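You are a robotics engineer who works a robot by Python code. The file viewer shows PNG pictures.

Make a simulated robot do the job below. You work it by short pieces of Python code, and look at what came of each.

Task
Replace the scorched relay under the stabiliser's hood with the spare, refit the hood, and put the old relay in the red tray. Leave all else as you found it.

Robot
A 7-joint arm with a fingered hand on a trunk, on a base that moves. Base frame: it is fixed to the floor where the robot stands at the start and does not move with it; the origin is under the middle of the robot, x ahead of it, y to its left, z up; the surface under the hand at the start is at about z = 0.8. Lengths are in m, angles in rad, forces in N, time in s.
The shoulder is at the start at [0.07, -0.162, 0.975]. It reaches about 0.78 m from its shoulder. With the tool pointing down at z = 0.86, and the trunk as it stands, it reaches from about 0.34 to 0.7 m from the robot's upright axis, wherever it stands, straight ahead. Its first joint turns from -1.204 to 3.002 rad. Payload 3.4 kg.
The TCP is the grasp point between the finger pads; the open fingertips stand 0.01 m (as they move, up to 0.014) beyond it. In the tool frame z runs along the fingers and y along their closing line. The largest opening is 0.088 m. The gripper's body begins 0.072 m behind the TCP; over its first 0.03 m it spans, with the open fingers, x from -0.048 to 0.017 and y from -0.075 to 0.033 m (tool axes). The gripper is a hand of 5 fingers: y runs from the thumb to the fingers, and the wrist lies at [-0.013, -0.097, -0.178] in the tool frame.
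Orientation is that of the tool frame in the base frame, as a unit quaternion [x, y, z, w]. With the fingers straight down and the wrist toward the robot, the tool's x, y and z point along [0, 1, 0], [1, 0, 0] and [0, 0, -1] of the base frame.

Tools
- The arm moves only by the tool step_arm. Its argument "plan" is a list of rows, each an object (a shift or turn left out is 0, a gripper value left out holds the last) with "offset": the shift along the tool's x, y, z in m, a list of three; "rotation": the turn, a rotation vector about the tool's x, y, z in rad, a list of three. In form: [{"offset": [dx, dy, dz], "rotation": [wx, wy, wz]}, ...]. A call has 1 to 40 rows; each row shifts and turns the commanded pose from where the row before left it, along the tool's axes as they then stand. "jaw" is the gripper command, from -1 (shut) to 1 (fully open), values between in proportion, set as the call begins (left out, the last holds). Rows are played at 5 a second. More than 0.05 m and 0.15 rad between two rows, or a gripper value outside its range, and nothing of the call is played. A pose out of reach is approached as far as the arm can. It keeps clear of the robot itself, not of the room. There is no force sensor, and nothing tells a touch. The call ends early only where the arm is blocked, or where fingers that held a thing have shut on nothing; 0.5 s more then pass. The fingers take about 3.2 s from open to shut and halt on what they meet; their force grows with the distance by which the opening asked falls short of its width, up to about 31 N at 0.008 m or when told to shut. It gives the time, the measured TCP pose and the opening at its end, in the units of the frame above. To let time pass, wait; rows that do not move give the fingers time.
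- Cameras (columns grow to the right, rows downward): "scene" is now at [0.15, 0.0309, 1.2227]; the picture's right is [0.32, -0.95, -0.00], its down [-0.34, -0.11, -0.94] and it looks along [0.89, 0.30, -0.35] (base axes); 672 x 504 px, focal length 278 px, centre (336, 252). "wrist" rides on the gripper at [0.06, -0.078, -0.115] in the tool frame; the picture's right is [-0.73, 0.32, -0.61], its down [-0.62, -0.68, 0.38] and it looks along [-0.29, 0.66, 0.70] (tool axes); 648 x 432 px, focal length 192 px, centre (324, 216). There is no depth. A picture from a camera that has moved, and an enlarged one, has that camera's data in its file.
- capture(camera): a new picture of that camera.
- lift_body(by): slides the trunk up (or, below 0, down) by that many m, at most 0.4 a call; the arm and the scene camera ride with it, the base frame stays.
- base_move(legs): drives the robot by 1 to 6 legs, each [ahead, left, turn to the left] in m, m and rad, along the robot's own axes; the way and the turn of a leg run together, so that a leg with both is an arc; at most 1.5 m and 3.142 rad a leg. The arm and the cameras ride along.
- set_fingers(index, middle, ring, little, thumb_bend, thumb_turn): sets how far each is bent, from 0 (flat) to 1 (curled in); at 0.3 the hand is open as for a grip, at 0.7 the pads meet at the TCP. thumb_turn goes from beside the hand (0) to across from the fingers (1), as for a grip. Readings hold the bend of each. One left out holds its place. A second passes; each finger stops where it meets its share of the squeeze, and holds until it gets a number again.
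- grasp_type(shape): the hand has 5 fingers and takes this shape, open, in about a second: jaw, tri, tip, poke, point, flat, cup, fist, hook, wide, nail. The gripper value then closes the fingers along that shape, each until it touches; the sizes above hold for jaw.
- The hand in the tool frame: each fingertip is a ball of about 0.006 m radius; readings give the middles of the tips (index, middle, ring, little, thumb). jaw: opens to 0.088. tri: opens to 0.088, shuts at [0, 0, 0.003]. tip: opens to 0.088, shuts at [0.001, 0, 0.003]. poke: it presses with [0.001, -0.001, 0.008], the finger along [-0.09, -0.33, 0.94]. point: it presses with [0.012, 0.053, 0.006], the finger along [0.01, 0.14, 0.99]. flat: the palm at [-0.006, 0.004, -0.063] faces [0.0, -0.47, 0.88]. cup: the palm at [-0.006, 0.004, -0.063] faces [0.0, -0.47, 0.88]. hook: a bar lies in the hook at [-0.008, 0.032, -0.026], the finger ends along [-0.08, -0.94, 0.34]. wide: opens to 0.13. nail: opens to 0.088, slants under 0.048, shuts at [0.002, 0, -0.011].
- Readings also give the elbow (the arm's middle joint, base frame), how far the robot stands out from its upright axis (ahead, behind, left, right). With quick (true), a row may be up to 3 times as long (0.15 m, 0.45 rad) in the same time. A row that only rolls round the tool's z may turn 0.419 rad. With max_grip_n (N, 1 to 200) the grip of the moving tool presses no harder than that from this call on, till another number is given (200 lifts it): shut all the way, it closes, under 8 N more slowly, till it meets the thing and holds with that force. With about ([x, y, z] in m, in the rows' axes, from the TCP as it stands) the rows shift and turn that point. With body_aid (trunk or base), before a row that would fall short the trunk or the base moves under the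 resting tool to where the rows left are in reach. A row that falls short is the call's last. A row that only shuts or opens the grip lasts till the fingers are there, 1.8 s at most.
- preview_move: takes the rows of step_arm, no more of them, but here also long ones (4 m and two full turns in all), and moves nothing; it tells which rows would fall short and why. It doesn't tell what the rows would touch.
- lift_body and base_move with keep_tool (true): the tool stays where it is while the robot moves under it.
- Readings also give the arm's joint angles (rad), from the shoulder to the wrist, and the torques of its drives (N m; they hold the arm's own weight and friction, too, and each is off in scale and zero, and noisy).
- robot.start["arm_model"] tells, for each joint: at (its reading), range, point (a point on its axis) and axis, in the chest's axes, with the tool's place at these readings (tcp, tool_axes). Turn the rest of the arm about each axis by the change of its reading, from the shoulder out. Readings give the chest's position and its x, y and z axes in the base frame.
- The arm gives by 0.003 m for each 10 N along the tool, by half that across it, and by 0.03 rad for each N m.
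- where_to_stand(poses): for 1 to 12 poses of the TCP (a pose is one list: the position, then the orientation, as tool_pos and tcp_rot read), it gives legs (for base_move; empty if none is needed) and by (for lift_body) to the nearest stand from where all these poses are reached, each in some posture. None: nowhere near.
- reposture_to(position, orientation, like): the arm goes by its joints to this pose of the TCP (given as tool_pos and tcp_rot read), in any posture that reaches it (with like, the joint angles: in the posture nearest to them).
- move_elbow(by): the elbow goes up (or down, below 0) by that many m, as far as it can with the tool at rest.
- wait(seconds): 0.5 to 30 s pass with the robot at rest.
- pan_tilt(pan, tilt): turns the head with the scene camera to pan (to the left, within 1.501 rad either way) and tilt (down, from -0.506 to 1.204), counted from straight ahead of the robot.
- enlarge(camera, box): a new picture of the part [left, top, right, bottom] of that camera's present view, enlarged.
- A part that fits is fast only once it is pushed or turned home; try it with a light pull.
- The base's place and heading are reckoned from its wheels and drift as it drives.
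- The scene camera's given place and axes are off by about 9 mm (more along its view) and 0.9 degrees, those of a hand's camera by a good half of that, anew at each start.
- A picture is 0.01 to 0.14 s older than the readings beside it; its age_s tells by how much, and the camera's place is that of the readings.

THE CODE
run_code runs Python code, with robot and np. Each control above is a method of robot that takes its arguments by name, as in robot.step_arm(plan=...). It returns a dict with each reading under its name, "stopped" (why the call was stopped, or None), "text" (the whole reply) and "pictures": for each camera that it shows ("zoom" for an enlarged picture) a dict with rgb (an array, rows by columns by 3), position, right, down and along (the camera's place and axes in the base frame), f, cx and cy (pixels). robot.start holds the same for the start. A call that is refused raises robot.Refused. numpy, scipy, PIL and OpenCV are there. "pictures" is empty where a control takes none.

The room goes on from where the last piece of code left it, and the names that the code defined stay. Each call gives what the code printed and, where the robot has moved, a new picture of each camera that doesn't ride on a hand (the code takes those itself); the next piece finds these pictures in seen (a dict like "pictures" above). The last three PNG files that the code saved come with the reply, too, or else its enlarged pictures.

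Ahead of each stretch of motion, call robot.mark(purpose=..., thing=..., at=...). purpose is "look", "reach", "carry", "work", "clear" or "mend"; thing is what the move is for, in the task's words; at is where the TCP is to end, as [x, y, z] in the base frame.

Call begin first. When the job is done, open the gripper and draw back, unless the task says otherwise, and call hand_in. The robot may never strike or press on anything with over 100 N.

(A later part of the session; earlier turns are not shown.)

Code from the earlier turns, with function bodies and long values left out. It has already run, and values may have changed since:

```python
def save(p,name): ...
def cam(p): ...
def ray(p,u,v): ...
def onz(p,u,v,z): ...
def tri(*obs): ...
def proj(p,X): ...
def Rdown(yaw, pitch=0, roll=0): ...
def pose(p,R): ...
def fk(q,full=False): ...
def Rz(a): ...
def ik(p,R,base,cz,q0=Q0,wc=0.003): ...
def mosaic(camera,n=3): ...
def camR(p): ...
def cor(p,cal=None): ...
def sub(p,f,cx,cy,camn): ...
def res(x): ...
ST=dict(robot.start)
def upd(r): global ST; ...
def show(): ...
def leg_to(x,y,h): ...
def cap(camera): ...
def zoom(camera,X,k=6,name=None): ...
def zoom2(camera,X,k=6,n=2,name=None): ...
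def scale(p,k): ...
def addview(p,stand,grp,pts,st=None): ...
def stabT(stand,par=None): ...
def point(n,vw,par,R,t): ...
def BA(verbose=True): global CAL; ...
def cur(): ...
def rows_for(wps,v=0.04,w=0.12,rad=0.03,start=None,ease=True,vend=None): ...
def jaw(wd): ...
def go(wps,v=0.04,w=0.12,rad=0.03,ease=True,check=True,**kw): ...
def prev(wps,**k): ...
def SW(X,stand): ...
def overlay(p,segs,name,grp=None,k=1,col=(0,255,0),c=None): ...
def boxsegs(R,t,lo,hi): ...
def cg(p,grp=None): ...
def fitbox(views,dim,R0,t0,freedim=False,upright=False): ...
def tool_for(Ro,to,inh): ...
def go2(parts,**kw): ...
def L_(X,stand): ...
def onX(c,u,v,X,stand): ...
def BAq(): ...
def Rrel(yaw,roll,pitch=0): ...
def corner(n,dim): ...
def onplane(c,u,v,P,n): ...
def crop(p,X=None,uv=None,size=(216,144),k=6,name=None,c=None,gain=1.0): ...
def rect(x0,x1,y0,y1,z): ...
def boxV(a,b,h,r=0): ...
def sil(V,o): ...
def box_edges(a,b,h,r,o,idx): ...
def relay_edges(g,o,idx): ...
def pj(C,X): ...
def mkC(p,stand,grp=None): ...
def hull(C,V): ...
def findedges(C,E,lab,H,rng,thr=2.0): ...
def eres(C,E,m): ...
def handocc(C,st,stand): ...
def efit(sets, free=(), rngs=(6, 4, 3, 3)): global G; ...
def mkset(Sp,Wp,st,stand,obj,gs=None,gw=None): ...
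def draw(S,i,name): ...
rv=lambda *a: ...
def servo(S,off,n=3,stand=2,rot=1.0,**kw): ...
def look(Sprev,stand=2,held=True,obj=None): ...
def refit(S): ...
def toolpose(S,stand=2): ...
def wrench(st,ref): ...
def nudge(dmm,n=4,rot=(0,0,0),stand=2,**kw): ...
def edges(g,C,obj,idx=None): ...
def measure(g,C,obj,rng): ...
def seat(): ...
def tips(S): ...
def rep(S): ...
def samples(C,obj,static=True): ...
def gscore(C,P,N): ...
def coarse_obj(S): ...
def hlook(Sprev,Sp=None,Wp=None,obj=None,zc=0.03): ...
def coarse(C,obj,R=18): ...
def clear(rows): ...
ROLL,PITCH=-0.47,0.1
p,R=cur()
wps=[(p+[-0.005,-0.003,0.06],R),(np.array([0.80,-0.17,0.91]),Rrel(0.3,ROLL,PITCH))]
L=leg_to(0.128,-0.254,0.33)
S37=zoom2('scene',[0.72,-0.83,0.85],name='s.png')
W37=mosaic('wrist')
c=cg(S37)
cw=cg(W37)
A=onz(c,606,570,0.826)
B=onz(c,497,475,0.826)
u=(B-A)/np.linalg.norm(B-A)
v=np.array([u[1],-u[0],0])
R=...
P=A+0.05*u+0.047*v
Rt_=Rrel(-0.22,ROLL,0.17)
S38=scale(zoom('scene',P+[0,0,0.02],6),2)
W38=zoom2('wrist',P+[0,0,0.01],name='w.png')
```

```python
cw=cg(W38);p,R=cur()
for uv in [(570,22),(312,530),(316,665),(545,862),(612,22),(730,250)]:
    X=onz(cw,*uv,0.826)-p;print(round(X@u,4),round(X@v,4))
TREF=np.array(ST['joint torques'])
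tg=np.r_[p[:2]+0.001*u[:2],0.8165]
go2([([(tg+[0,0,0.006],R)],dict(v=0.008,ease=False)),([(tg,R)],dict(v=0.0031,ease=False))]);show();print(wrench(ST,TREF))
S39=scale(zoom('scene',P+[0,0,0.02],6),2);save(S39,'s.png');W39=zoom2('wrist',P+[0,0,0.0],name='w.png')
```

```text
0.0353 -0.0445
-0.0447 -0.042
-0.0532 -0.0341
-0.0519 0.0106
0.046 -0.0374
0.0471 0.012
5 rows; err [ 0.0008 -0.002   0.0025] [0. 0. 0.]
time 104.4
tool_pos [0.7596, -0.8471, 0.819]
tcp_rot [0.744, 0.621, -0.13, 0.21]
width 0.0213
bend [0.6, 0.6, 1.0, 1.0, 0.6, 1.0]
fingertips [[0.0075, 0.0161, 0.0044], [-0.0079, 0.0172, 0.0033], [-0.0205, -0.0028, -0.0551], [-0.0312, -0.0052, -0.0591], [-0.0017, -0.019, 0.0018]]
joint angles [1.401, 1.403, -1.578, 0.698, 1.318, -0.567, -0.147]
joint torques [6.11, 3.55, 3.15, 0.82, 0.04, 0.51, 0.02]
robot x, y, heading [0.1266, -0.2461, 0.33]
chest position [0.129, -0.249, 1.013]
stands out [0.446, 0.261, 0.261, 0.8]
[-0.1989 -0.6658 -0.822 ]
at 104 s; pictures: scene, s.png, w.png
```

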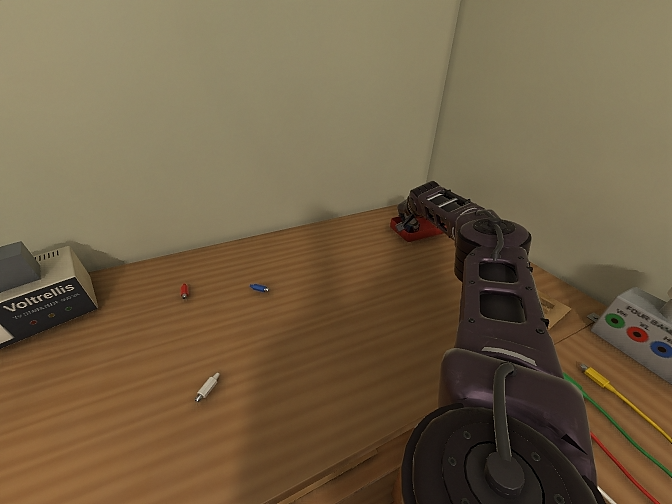

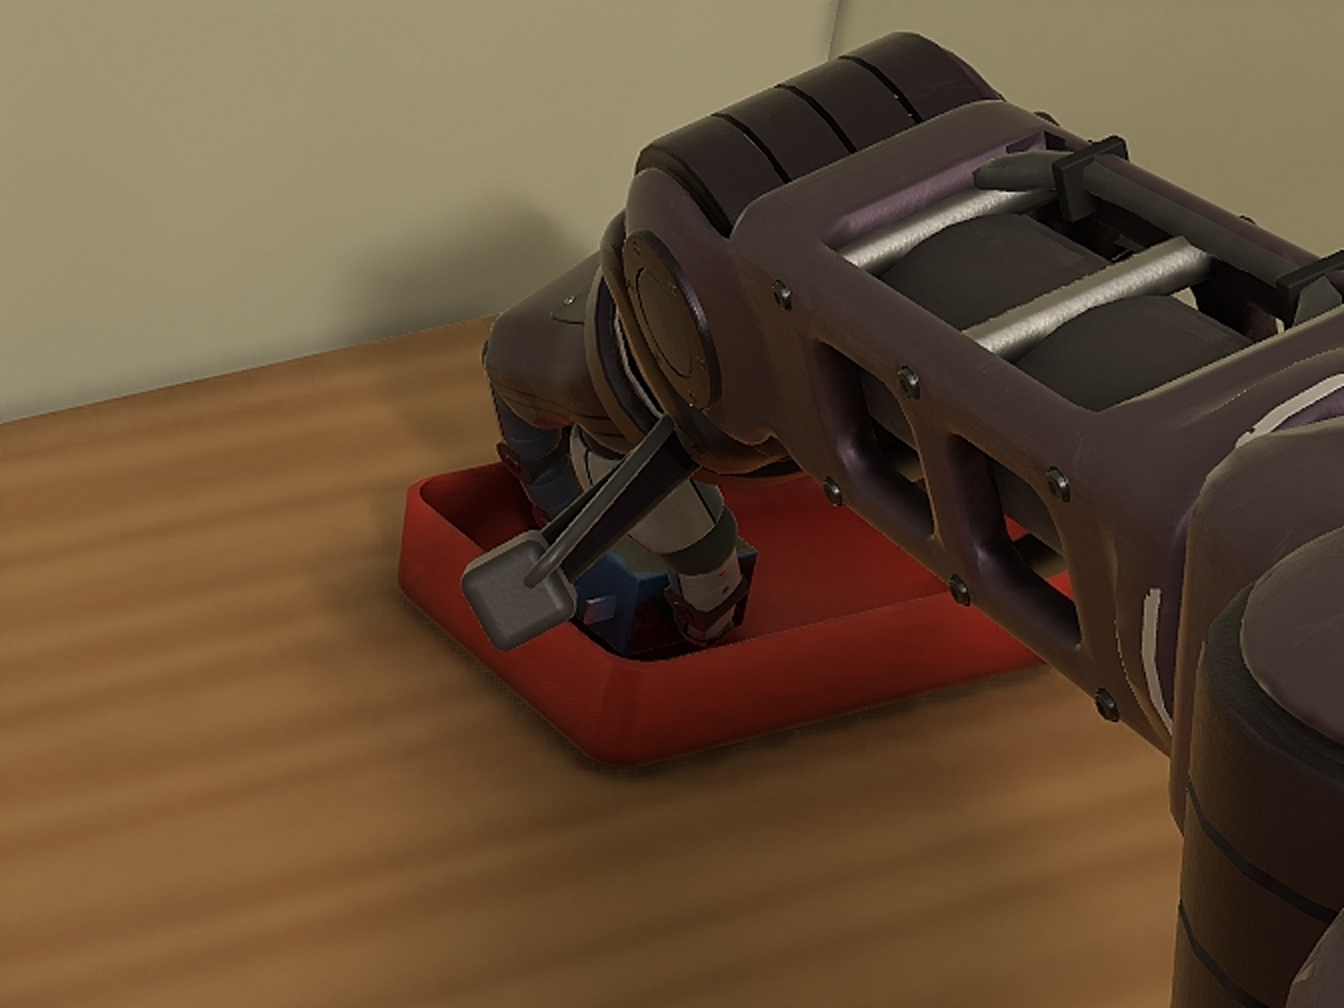

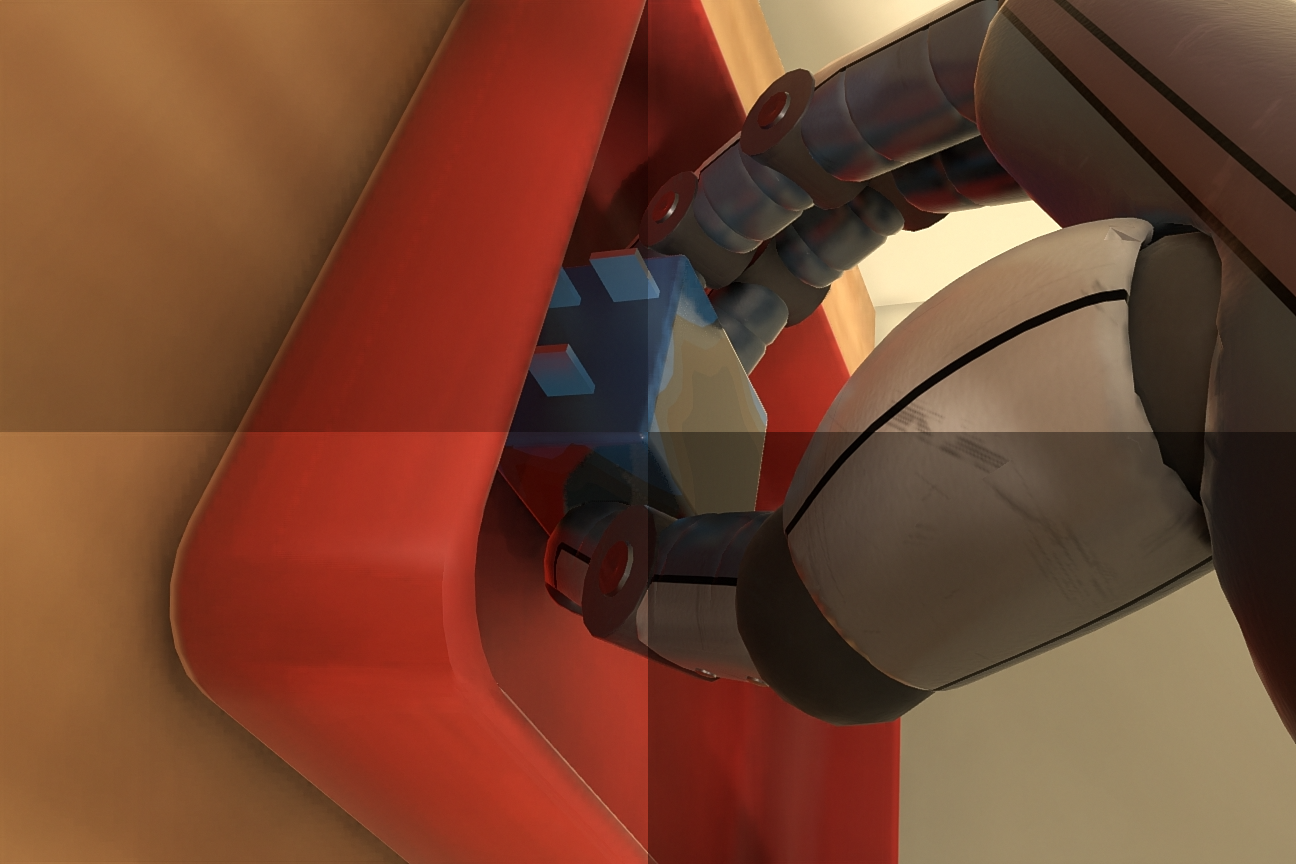

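```python
p,R=cur()
robot.mark(purpose="clear", thing="old relay", at=[0.64,-0.74,0.97])
upd(robot.step_arm(plan=[{'offset':(R.T@[0,0,-0.0018]).tolist()},{}],jaw=jaw(0.041)));print(ST['width'],ST['tool_pos'],wrench(ST,TREF))
assert ST['width']>0.034
p,R=cur()
go([(p+[0,0,0.045],R)],v=0.0151,ease=False)
p,R=cur();wps=[(p+[-0.01,0.01,0.05],R),(np.array([0.64,-0.74,0.97]),Rrel(-0.3,-0.3,0.25))]
prev(wps)
go(wps,jaw=1,v=0.028);show()
S40=scale(zoom('scene',P,6),2);save(S40,'s.png');W40=scale(zoom('wrist',P,4),2);save(W40,'w.png')
z=robot.enlarge(camera='scene',box=[0,215,280,425])['pictures']['zoom'];save(z,'z.png')
```

```text
0.0396 [0.7586, -0.8467, 0.8155] [-0.9325 -0.0496 -2.2116]
3 rows; err [-0.0003 -0.0005  0.    ] [0. 0. 0.]
every row is in reach
fingertips at the last pose, as now bent (base frame): [[0.667, -0.741, 0.972], [0.663, -0.754, 0.976], [0.622, -0.742, 1.019], [0.617, -0.749, 1.026], [0.615, -0.736, 0.961]]
10 rows; err [ 0.0012 -0.0006  0.0005] [0.0036 0.0031 0.0032]
time 109.6
tool_pos [0.6412, -0.7406, 0.9705]
tcp_rot [0.778, 0.599, -0.046, 0.185]
width 0.088
bend [0.3, 0.3, 0.95, 0.96, 0.33, 0.98]
fingertips [[0.0062, 0.0494, 0.0021], [-0.0077, 0.0504, 0.0034], [-0.0208, -0.0066, -0.0468], [-0.031, -0.0073, -0.0509], [0.0005, -0.0501, 0.0006]]
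joint angles [1.689, 1.887, -1.271, 1.744, 1.018, -1.255, 0.314]
joint torques [1.64, -1.79, 5.09, 1.31, -0.39, 0.44, 0.07]
robot x, y, heading [0.1266, -0.246, 0.33]
chest position [0.1288, -0.2495, 1.0115]
stands out [0.378, 0.261, 0.261, 0.677]
at 110 s; pictures: scene, s.png, w.png, z.png
```

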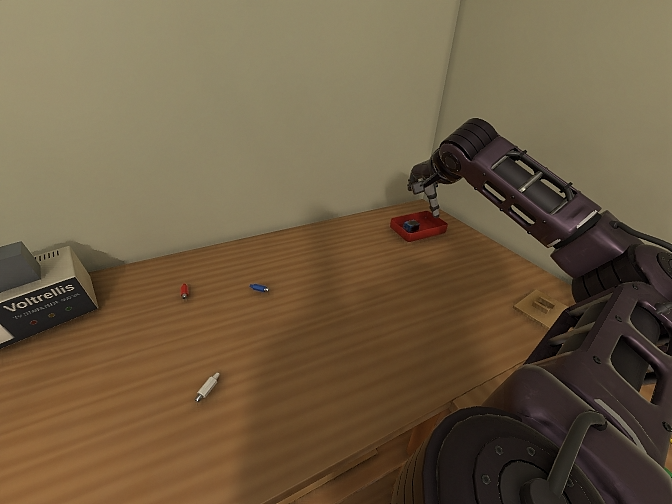

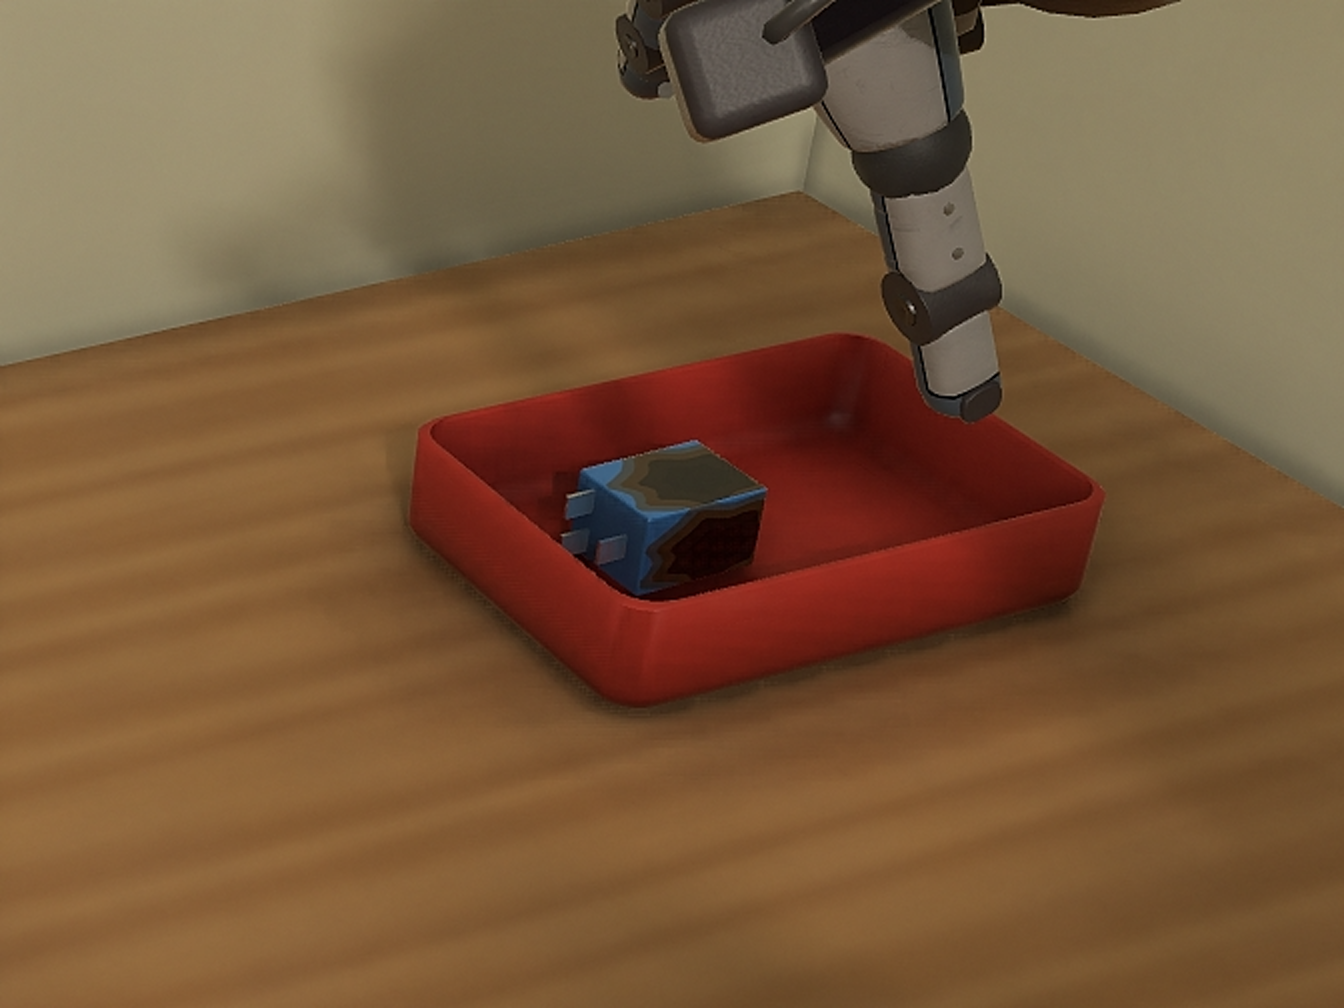

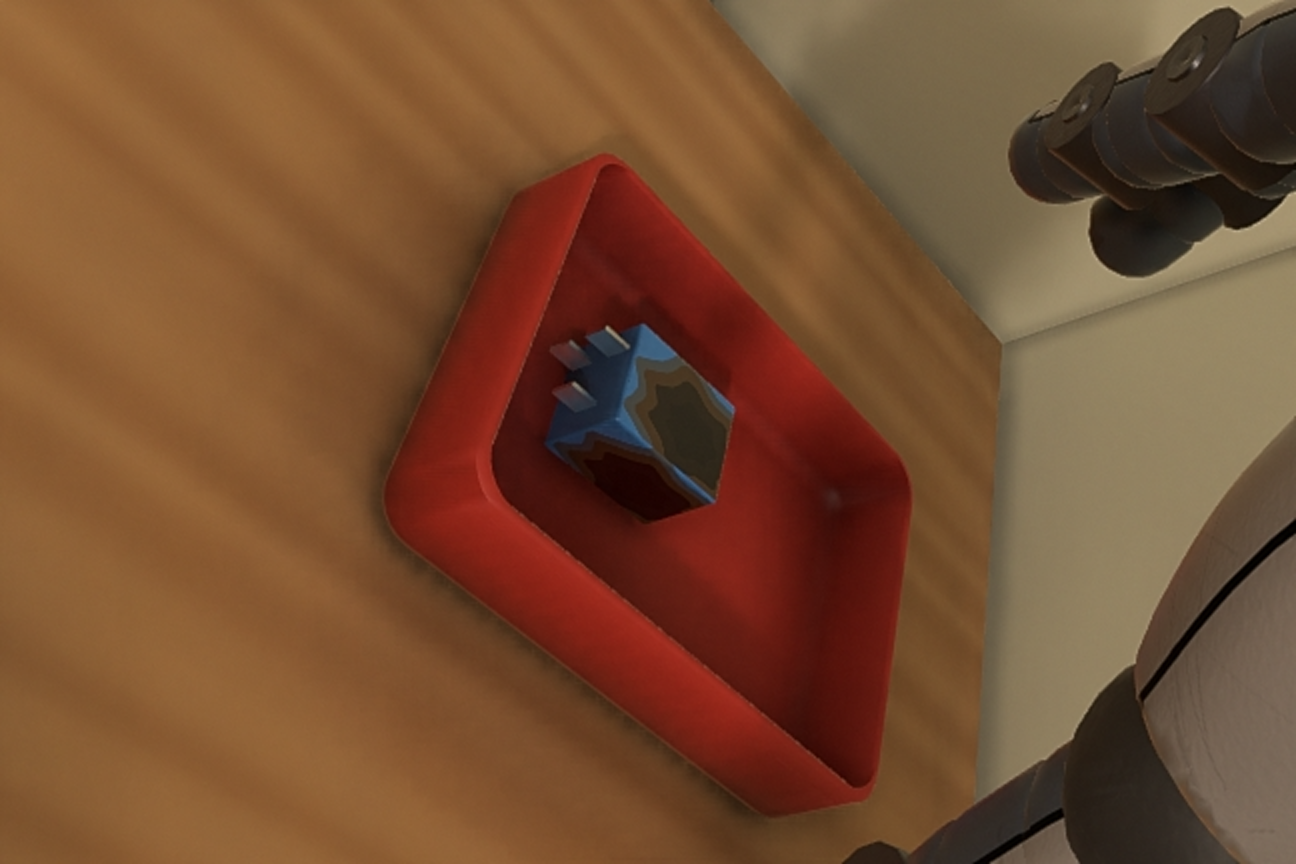

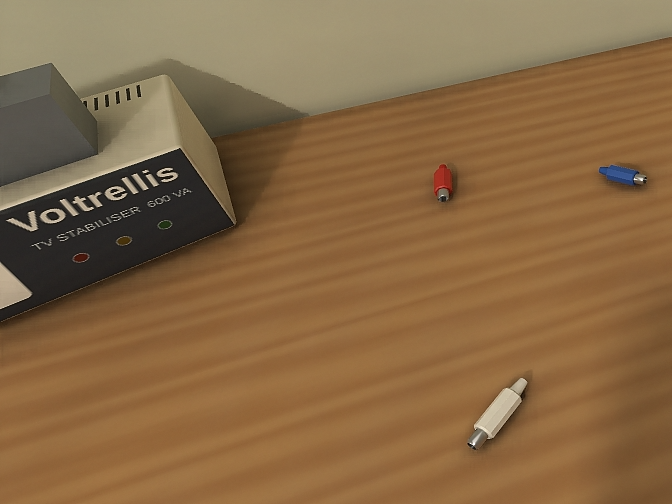

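Request:
hand_in()

```text
Handed in.
```

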